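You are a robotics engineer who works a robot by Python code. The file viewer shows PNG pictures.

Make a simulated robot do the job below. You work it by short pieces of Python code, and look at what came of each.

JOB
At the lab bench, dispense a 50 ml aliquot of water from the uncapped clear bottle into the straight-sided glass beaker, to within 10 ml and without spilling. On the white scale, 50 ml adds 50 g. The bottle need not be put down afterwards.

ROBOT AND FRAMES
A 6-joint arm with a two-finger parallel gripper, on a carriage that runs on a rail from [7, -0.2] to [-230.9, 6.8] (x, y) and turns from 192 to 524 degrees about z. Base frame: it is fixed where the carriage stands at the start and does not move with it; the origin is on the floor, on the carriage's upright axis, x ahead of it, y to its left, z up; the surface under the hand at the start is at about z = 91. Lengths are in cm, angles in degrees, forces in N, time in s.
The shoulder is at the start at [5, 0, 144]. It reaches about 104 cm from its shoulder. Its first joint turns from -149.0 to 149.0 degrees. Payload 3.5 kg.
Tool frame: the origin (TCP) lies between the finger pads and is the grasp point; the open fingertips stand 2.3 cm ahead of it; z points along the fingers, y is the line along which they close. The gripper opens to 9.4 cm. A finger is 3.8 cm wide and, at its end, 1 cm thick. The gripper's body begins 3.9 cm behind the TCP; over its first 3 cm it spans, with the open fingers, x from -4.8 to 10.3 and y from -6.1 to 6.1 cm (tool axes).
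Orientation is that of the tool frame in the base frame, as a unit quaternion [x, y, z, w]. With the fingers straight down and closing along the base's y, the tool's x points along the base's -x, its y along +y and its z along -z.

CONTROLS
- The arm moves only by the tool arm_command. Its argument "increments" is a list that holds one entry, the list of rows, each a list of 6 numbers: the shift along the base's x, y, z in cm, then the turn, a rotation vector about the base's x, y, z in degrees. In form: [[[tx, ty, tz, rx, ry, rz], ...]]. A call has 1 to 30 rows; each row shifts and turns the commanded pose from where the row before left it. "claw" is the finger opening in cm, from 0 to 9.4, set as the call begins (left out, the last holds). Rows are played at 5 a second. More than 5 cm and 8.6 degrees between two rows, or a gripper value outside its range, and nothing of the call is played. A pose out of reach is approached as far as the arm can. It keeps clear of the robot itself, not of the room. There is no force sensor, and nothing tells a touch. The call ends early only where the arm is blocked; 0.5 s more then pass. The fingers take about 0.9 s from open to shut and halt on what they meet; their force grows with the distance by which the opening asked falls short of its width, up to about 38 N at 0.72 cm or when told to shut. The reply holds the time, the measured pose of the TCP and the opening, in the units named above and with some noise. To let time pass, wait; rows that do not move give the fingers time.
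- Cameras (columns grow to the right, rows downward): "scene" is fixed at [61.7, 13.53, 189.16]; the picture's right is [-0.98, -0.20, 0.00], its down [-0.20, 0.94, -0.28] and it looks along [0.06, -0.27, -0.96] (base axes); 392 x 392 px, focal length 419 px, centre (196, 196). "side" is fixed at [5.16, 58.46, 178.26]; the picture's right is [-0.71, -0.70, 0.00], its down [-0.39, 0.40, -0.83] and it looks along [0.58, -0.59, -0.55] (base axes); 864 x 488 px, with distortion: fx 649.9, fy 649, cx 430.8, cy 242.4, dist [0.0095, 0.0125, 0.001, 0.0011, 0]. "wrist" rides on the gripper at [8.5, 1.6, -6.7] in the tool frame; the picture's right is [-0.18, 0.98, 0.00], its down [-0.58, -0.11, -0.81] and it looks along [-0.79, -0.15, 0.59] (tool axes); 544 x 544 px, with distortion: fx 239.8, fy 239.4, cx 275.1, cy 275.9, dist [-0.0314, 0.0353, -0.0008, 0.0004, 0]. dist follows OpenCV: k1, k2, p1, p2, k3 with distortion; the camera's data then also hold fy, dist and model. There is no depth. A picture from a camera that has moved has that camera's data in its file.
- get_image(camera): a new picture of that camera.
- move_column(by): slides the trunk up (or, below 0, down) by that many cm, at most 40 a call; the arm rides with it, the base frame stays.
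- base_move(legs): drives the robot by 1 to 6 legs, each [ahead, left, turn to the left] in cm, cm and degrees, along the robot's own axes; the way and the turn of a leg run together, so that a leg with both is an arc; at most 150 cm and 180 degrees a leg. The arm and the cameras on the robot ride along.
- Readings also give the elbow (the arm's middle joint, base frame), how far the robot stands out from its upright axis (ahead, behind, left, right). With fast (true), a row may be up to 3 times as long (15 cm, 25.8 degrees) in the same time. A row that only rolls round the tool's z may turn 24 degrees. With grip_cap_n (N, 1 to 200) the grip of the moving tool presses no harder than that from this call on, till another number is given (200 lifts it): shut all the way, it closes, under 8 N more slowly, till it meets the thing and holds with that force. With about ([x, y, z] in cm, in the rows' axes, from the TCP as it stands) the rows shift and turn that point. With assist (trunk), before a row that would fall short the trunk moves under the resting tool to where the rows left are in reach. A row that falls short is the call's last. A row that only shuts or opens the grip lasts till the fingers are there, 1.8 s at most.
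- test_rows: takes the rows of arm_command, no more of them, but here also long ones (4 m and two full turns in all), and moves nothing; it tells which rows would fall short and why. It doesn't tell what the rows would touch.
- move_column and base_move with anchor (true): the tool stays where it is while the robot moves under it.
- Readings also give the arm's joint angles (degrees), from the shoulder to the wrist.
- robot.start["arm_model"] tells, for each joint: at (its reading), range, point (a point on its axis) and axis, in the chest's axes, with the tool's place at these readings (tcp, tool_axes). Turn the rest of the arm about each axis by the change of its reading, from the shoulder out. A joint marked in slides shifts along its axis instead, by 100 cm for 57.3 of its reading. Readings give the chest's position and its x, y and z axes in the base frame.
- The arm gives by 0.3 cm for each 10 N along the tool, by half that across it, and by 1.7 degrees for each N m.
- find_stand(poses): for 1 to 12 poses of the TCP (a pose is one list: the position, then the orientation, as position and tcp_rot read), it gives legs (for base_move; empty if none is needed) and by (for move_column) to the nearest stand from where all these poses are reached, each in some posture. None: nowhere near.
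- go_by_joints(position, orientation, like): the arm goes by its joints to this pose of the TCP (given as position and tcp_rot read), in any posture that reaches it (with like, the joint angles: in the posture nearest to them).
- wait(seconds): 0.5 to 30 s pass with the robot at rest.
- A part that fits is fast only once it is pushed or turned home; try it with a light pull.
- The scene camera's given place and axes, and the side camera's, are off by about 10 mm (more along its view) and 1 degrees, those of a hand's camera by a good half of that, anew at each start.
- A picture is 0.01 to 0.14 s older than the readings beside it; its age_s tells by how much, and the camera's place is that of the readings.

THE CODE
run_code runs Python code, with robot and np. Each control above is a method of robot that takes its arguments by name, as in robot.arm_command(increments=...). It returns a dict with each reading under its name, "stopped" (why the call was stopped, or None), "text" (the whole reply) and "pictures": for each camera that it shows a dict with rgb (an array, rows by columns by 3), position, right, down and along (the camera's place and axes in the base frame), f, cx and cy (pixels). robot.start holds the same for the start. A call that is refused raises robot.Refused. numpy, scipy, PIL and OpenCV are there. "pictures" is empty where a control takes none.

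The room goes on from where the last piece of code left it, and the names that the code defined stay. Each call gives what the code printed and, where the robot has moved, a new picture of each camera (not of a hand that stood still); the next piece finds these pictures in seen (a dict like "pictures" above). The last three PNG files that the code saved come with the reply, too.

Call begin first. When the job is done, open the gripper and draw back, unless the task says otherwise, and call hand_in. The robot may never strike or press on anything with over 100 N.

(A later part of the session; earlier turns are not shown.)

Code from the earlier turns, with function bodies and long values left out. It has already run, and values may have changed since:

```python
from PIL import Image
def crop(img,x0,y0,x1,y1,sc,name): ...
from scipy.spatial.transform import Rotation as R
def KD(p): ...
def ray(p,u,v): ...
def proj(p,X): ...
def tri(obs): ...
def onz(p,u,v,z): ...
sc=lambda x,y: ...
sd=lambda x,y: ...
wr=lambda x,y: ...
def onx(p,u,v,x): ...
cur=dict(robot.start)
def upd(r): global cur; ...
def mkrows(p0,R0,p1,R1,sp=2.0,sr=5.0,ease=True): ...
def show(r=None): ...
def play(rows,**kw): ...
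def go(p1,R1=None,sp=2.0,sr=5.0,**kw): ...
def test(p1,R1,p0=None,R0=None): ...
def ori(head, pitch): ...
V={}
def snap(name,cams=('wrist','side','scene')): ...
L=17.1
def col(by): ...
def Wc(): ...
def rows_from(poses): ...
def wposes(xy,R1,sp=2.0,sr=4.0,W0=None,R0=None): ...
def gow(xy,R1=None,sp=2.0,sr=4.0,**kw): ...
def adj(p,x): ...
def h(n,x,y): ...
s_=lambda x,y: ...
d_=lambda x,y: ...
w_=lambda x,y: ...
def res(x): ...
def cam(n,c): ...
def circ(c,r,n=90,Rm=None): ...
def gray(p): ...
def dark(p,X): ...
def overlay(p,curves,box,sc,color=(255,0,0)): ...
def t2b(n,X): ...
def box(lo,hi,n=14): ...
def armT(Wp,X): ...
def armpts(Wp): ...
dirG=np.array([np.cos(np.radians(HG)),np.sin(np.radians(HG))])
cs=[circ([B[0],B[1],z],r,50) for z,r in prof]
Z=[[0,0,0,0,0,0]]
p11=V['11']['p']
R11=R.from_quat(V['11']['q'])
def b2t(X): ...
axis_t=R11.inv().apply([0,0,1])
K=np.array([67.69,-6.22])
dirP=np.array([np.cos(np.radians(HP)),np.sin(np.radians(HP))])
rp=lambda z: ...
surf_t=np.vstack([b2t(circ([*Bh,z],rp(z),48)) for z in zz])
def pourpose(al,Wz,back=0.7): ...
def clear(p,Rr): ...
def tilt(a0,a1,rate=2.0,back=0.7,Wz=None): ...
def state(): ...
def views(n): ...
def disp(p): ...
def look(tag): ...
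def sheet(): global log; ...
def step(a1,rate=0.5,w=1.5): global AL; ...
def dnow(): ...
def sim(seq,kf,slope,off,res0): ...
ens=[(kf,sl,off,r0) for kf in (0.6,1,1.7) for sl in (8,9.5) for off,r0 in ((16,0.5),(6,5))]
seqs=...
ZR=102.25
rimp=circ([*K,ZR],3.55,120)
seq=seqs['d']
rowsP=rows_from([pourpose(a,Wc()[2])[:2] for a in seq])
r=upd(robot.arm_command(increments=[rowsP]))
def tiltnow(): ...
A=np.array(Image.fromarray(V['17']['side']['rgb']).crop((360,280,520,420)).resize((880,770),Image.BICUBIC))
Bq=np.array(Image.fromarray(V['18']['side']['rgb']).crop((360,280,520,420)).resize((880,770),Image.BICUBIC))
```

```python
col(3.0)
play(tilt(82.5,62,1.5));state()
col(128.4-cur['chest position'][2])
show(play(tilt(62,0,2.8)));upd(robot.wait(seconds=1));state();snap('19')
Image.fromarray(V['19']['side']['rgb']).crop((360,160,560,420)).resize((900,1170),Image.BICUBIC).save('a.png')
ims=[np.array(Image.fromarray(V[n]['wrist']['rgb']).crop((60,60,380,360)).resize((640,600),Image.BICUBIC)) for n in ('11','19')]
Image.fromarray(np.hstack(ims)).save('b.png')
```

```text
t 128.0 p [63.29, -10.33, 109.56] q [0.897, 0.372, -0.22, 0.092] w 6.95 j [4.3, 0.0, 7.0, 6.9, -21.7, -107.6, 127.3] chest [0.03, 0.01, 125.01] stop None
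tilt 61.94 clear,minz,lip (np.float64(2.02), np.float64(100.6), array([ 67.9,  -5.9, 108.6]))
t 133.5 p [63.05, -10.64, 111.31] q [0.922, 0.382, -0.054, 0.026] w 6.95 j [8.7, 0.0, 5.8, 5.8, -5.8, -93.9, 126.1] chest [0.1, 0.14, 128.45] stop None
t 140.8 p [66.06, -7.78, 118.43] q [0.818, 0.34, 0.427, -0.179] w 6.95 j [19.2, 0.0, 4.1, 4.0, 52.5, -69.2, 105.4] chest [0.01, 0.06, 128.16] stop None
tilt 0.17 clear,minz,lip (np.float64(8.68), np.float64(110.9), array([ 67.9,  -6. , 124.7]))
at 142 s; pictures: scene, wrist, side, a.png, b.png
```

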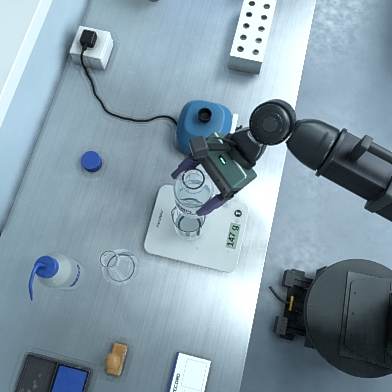

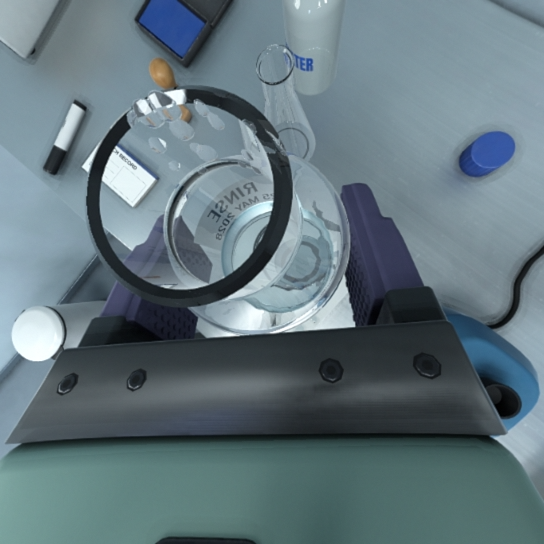

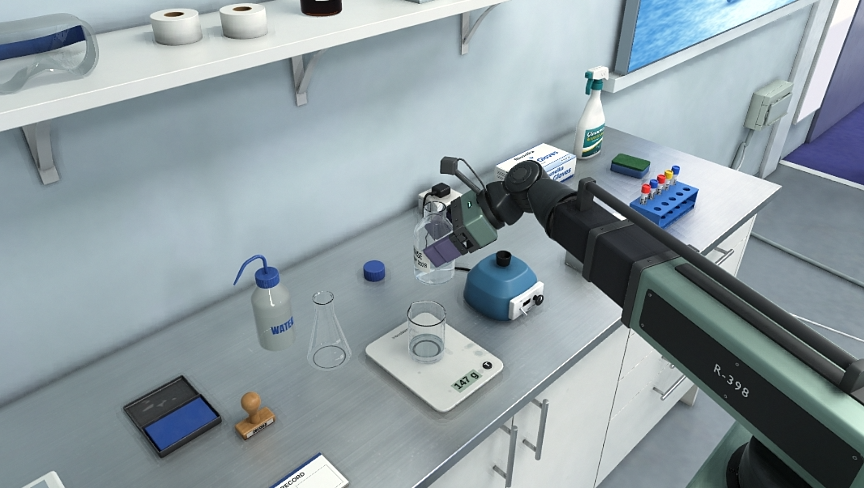

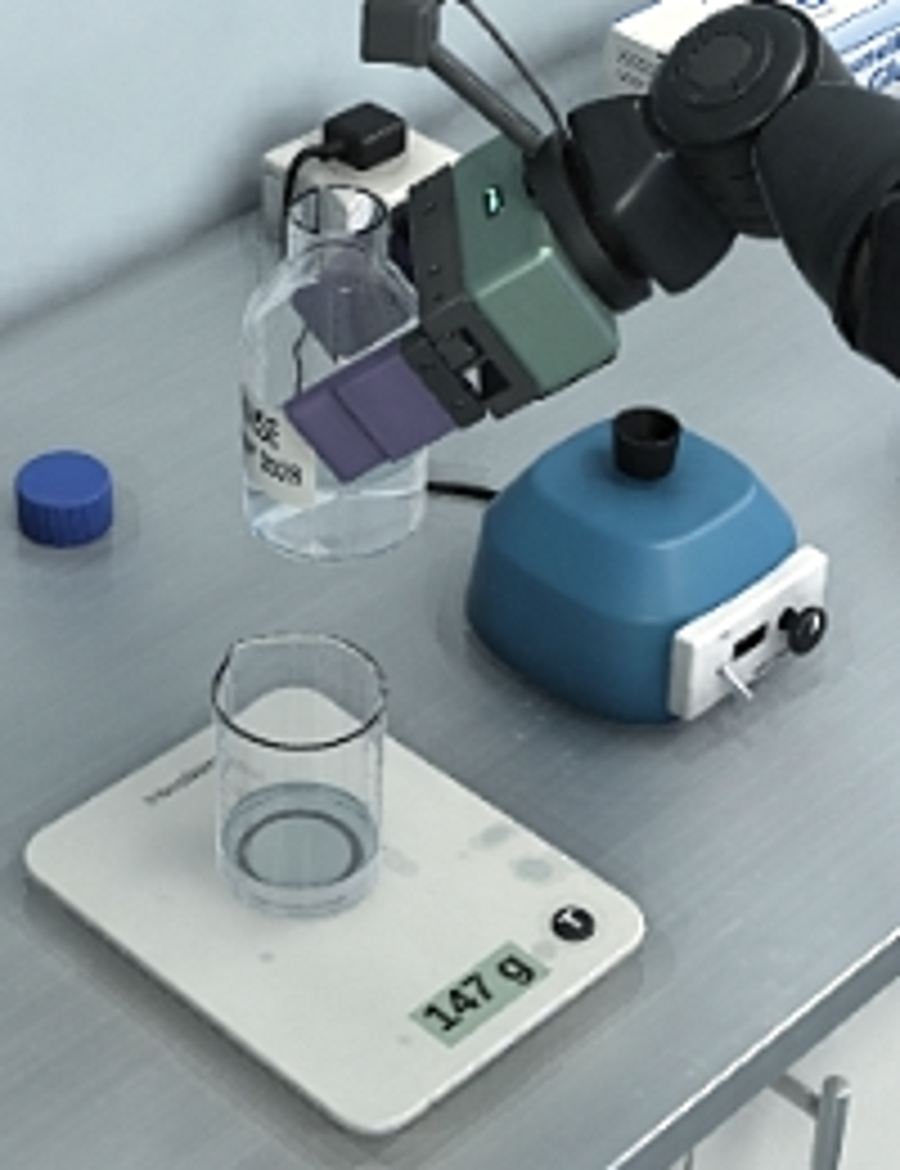

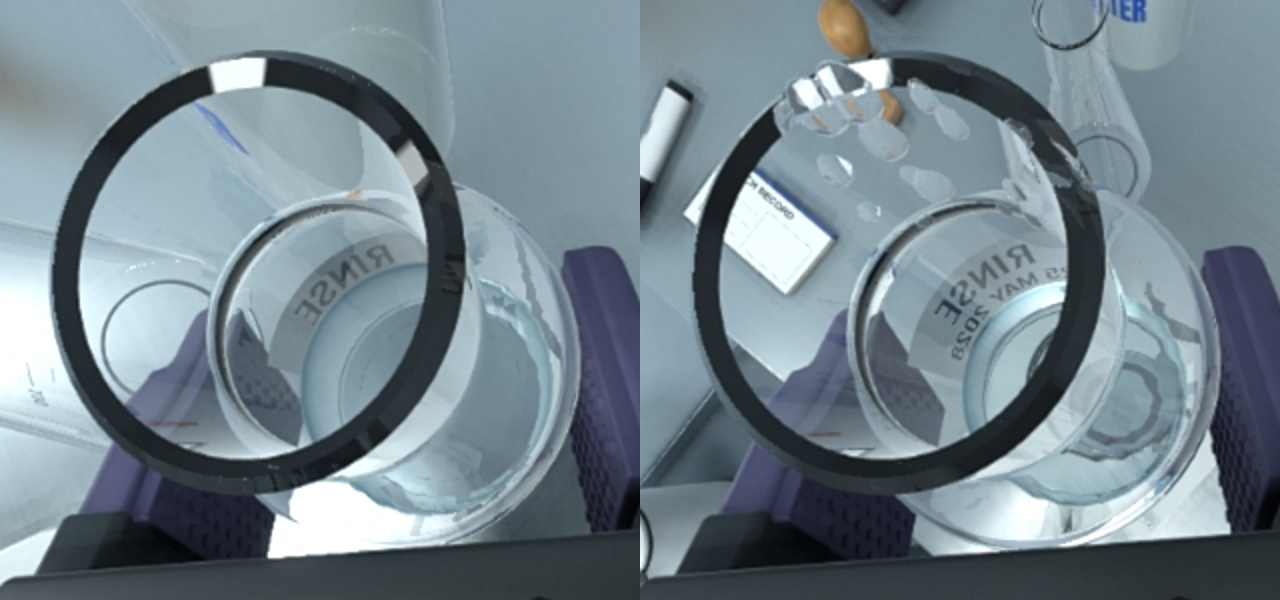

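```python
W11=p11-L*R11.apply([0,0,1])
gow(W11[:2],R11,sp=1.6,sr=3)
col(-10);col(100.0-cur['position'][2]);upd(robot.wait(seconds=0.5));show();snap('20')
print(p11,V['11']['j'])
Image.fromarray(V['20']['side']['rgb']).crop((240,200,480,400)).resize((1080,900),Image.BICUBIC).save('a.png')
```

```text
t 147.6 p [90.36, -0.95, 118.25] q [0.729, 0.504, 0.38, -0.265] w 6.95 j [10.0, 0.0, 12.0, 11.9, 54.6, -81.4, 96.2] chest [0.03, 0.07, 128.21] stop None
t 149.3 p [90.31, -1.03, 108.31] q [0.727, 0.508, 0.378, -0.264] w 6.95 j [10.0, 0.0, 12.0, 11.9, 54.6, -81.7, 95.8] chest [-0.04, 0.02, 118.25] stop None
t 150.8 p [90.31, -1.07, 99.97] q [0.726, 0.508, 0.38, -0.265] w 6.95 j [10.0, 0.0, 12.0, 11.9, 54.6, -81.7, 95.8] chest [-0.02, -0.03, 109.89] stop None
t 151.3 p [90.32, -1.07, 99.97] q [0.726, 0.508, 0.38, -0.265] w 6.95 j [10.0, 0.0, 12.0, 11.9, 54.6, -81.7, 95.8] chest [-0.01, -0.03, 109.89] stop None
[90.3  -1.07 98.51] [10.1, 0.0, 12.0, 11.9, 54.7, -81.8, 95.7]
at 151 s; pictures: scene, wrist, side, a.png
```

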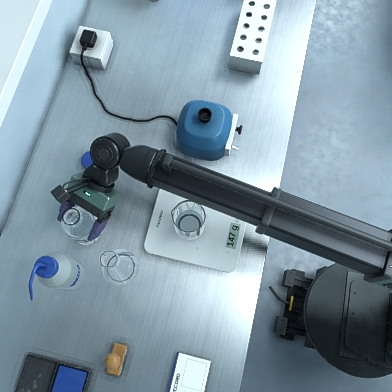

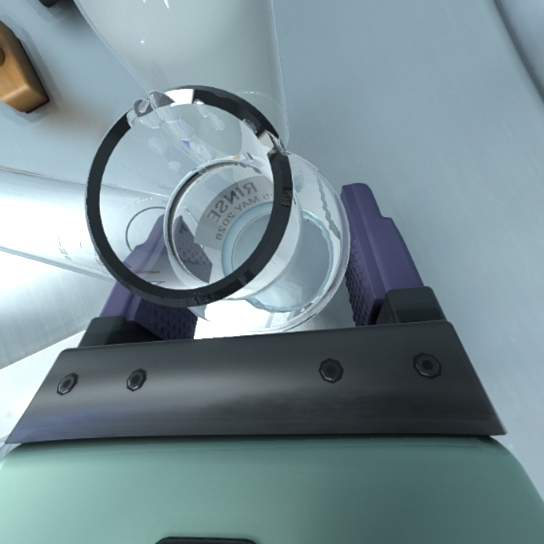

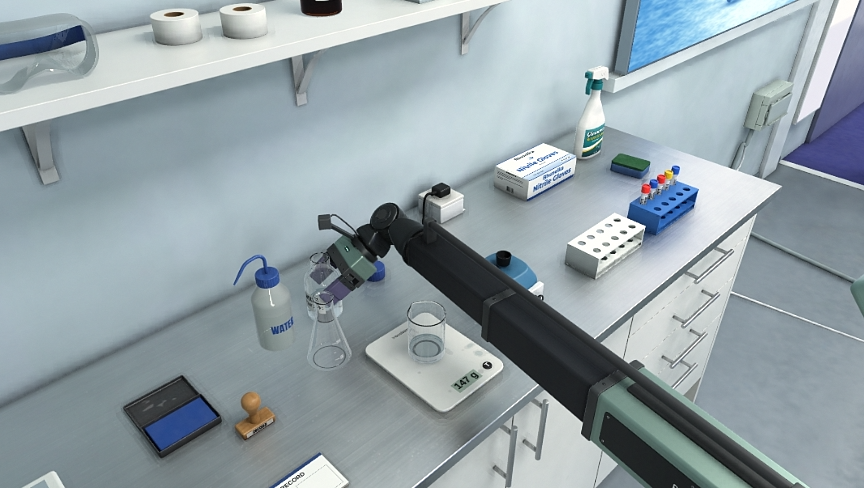

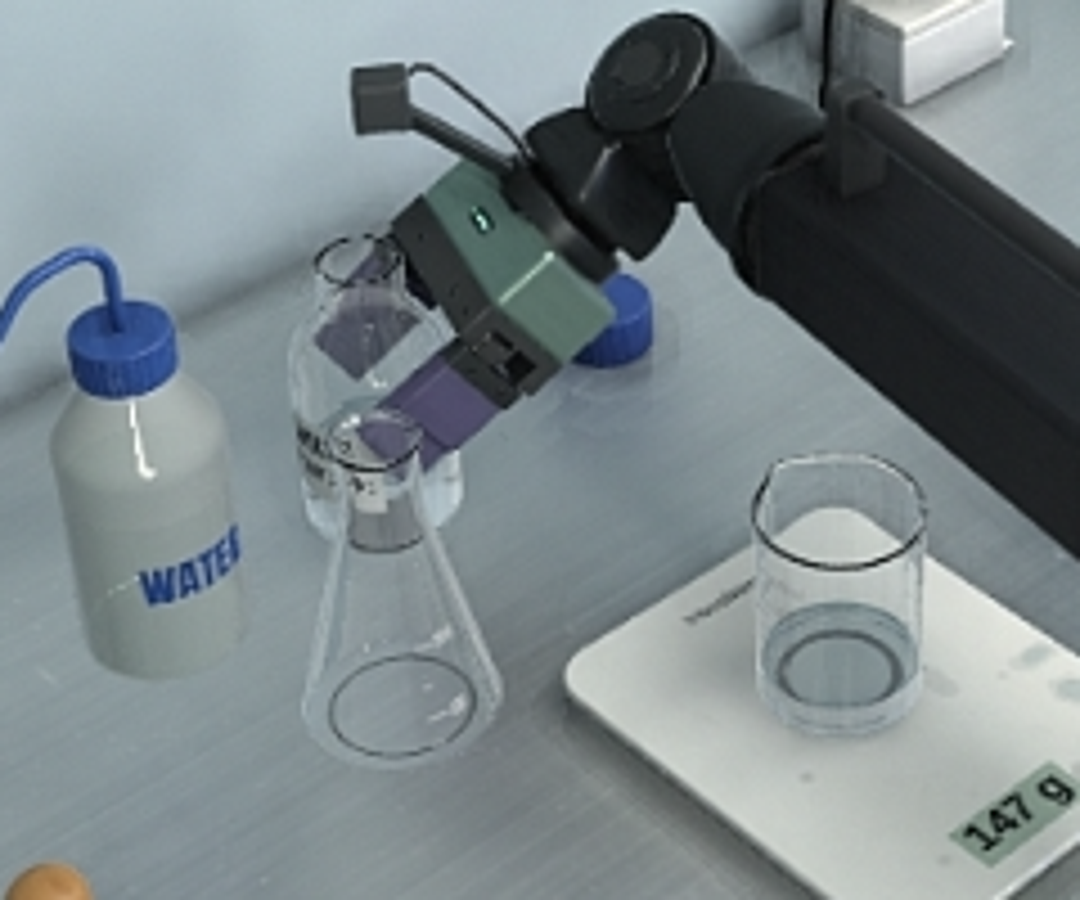

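```python
col(-1.0);col(-0.55)
show(play(Z*4,claw=7.5));show(play(Z*5,claw=9.4));snap('21')
Image.fromarray(overlay(cam('21','wrist'),cs,(0,0,544,400),2)).save('a.png')
```

```text
t 152.1 p [90.4, -0.84, 99.15] q [0.727, 0.508, 0.379, -0.265] w 6.95 j [10.0, 0.0, 12.0, 11.9, 54.5, -81.7, 95.9] chest [0.06, -0.04, 108.93] stop None
t 152.7 p [90.35, -0.86, 98.42] q [0.727, 0.508, 0.379, -0.265] w 6.95 j [10.0, 0.0, 12.0, 11.9, 54.6, -81.7, 95.8] chest [0.01, 0.08, 108.36] stop None
t 153.8 p [90.35, -0.86, 98.46] q [0.727, 0.508, 0.378, -0.264] w 7.43 j [10.0, 0.0, 12.0, 11.9, 54.5, -81.7, 95.9] chest [-0.02, 0.07, 108.39] stop None
t 155.8 p [90.35, -0.86, 98.46] q [0.727, 0.508, 0.378, -0.264] w 9.37 j [10.0, 0.0, 12.0, 11.9, 54.5, -81.7, 95.9] chest [-0.02, 0.07, 108.39] stop None
at 156 s; pictures: scene, wrist, side, a.png
```

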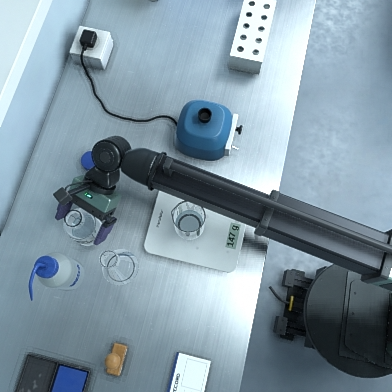

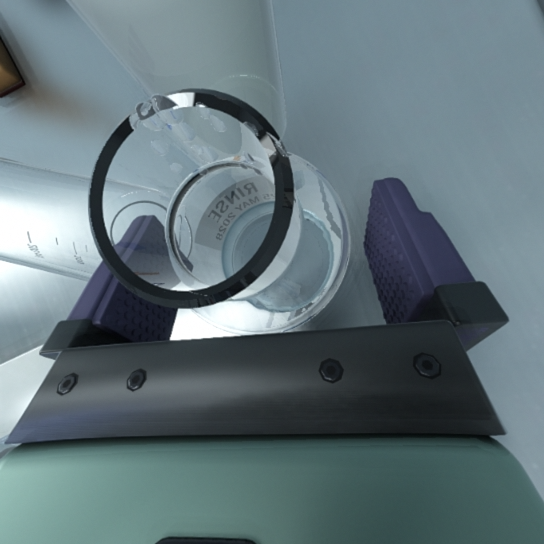

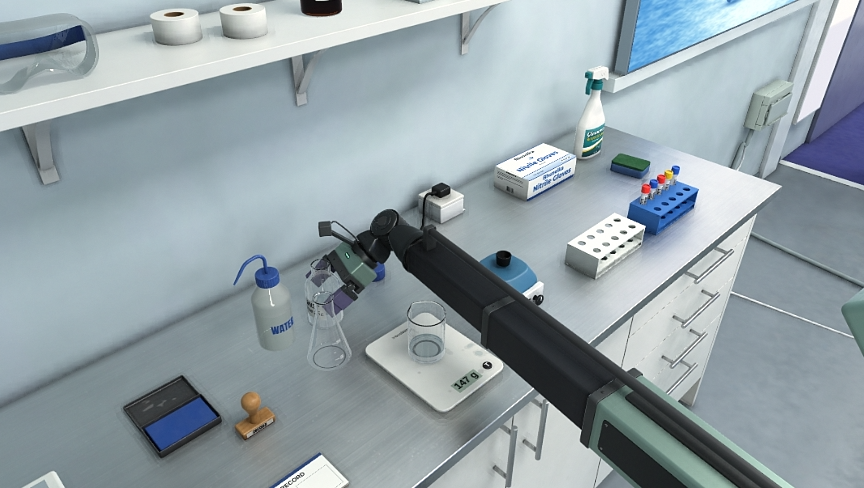

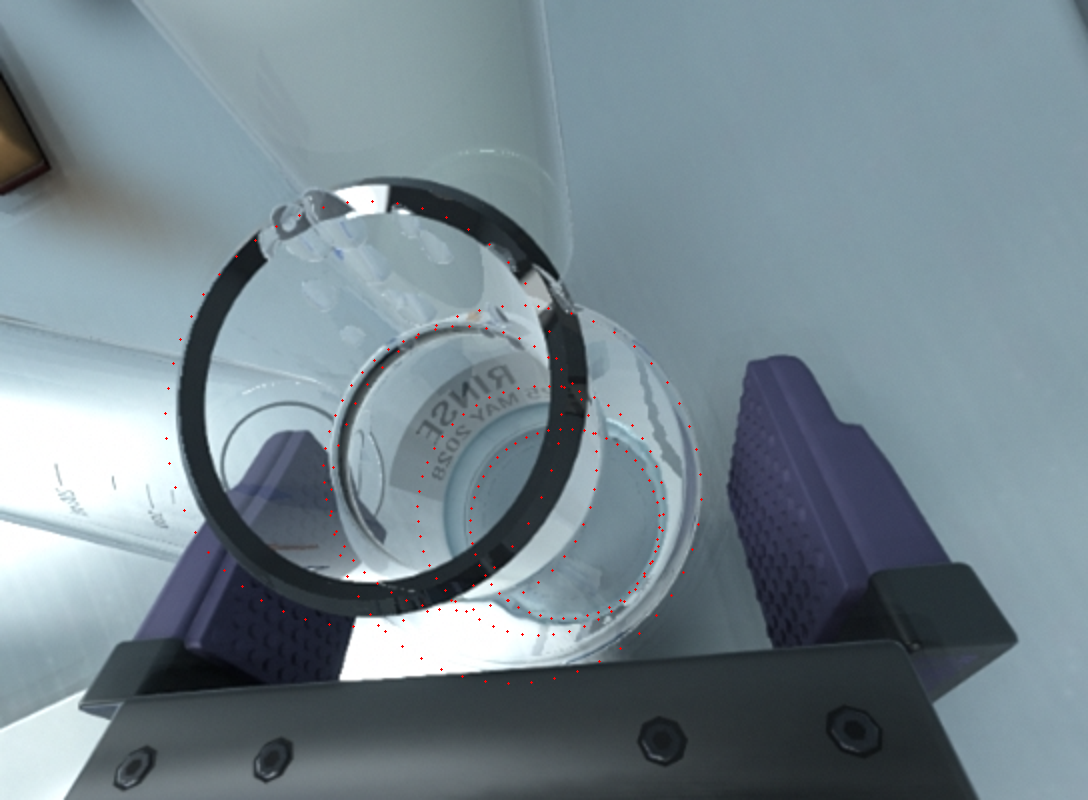

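```python
gow(Wc()[:2]-7.5*dirG,None,sp=0.9)
col(24)
gow([62,-26],ori(70,60),sp=2)
upd(robot.wait(seconds=2));snap('22')
A=np.array(Image.fromarray(V['0']['side']['rgb']).crop((220,240,560,430)).resize((1190,665),Image.BICUBIC))
Bq=np.array(Image.fromarray(V['22']['side']['rgb']).crop((220,240,560,430)).resize((1190,665),Image.BICUBIC))
Image.fromarray(np.vstack([A,Bq])).save('a.png')
Image.fromarray(V['22']['scene']['rgb']).crop((10,130,290,320)).resize((1120,760),Image.BICUBIC).save('b.png')
```

```text
t 158.7 p [87.71, -8.13, 98.55] q [0.727, 0.508, 0.378, -0.264] w 9.37 j [15.3, 0.0, 11.7, 11.6, 54.8, -86.0, 92.8] chest [-0.02, 0.07, 108.39] stop None
t 161.9 p [87.64, -8.19, 122.43] q [0.727, 0.509, 0.378, -0.265] w 9.37 j [15.3, 0.0, 11.7, 11.6, 54.9, -86.0, 92.8] chest [0.1, -0.07, 132.26] stop None
t 165.5 p [65.01, -17.86, 117.54] q [0.792, 0.552, 0.215, -0.147] w 9.37 j [24.5, 0.0, 6.5, 6.4, 30.1, -91.8, 86.3] chest [0.01, 0.07, 132.47] stop None
at 167 s; pictures: scene, wrist, side, a.png, b.png
```

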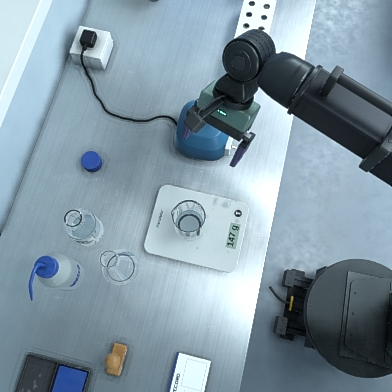

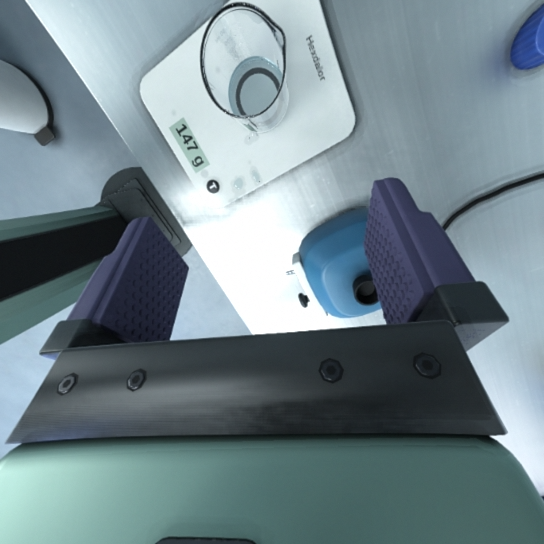

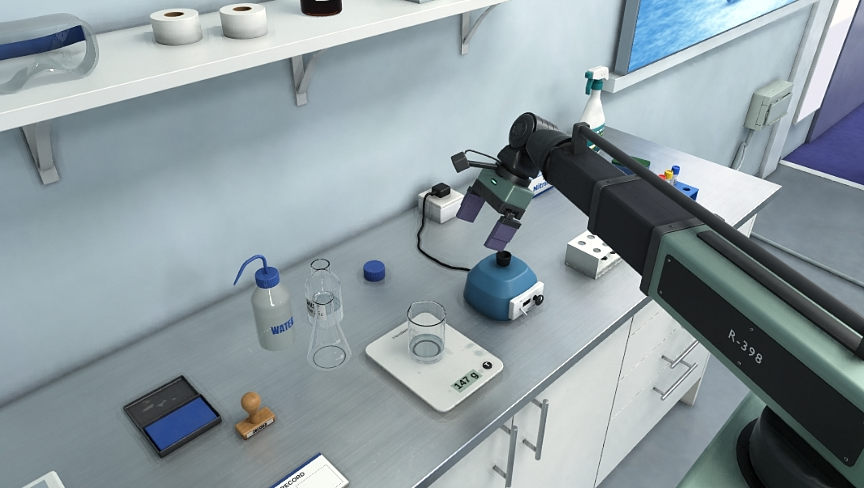

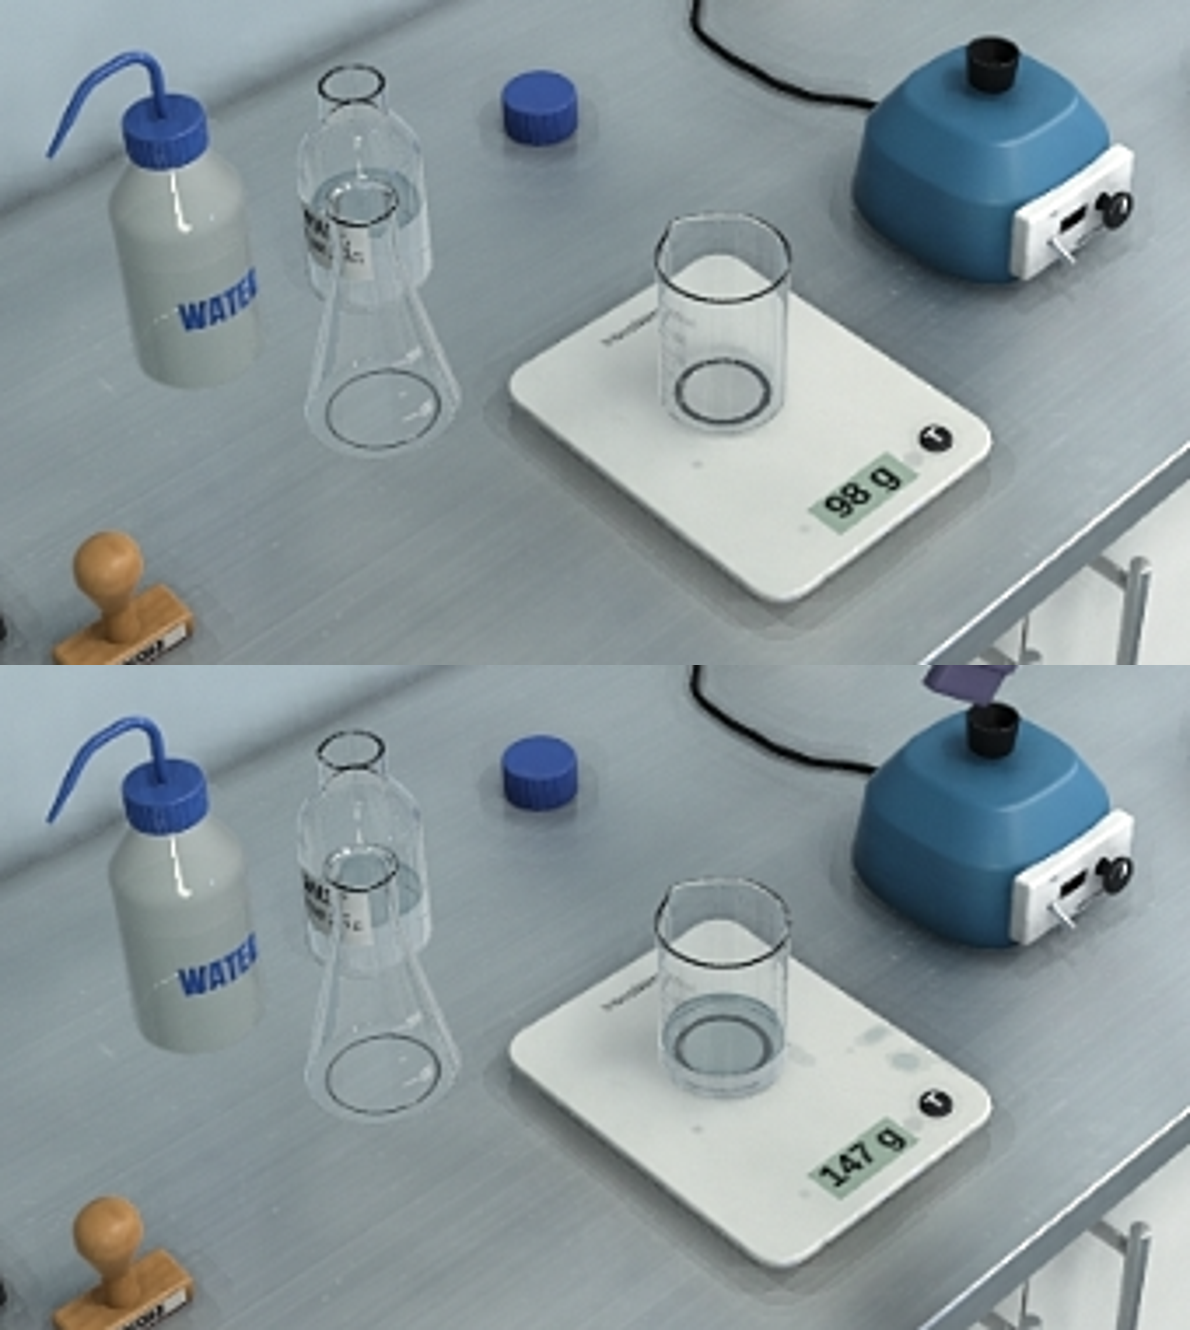

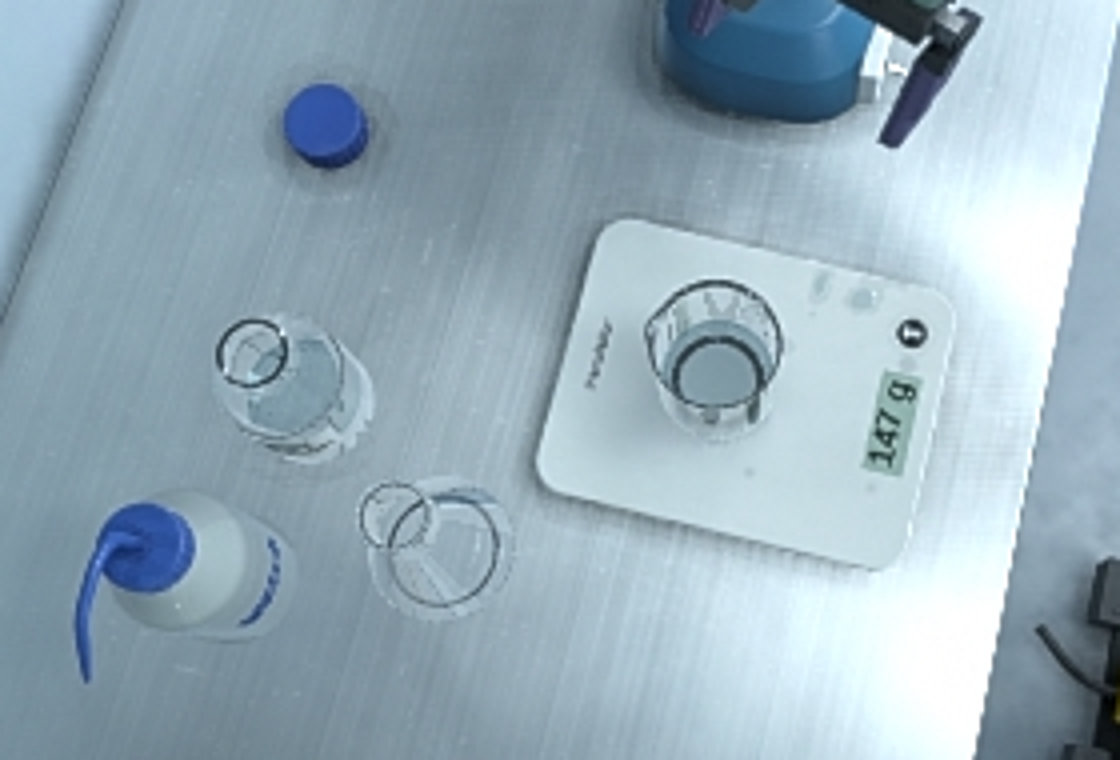

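Request:
hand_in()

```text
Handed in.
```

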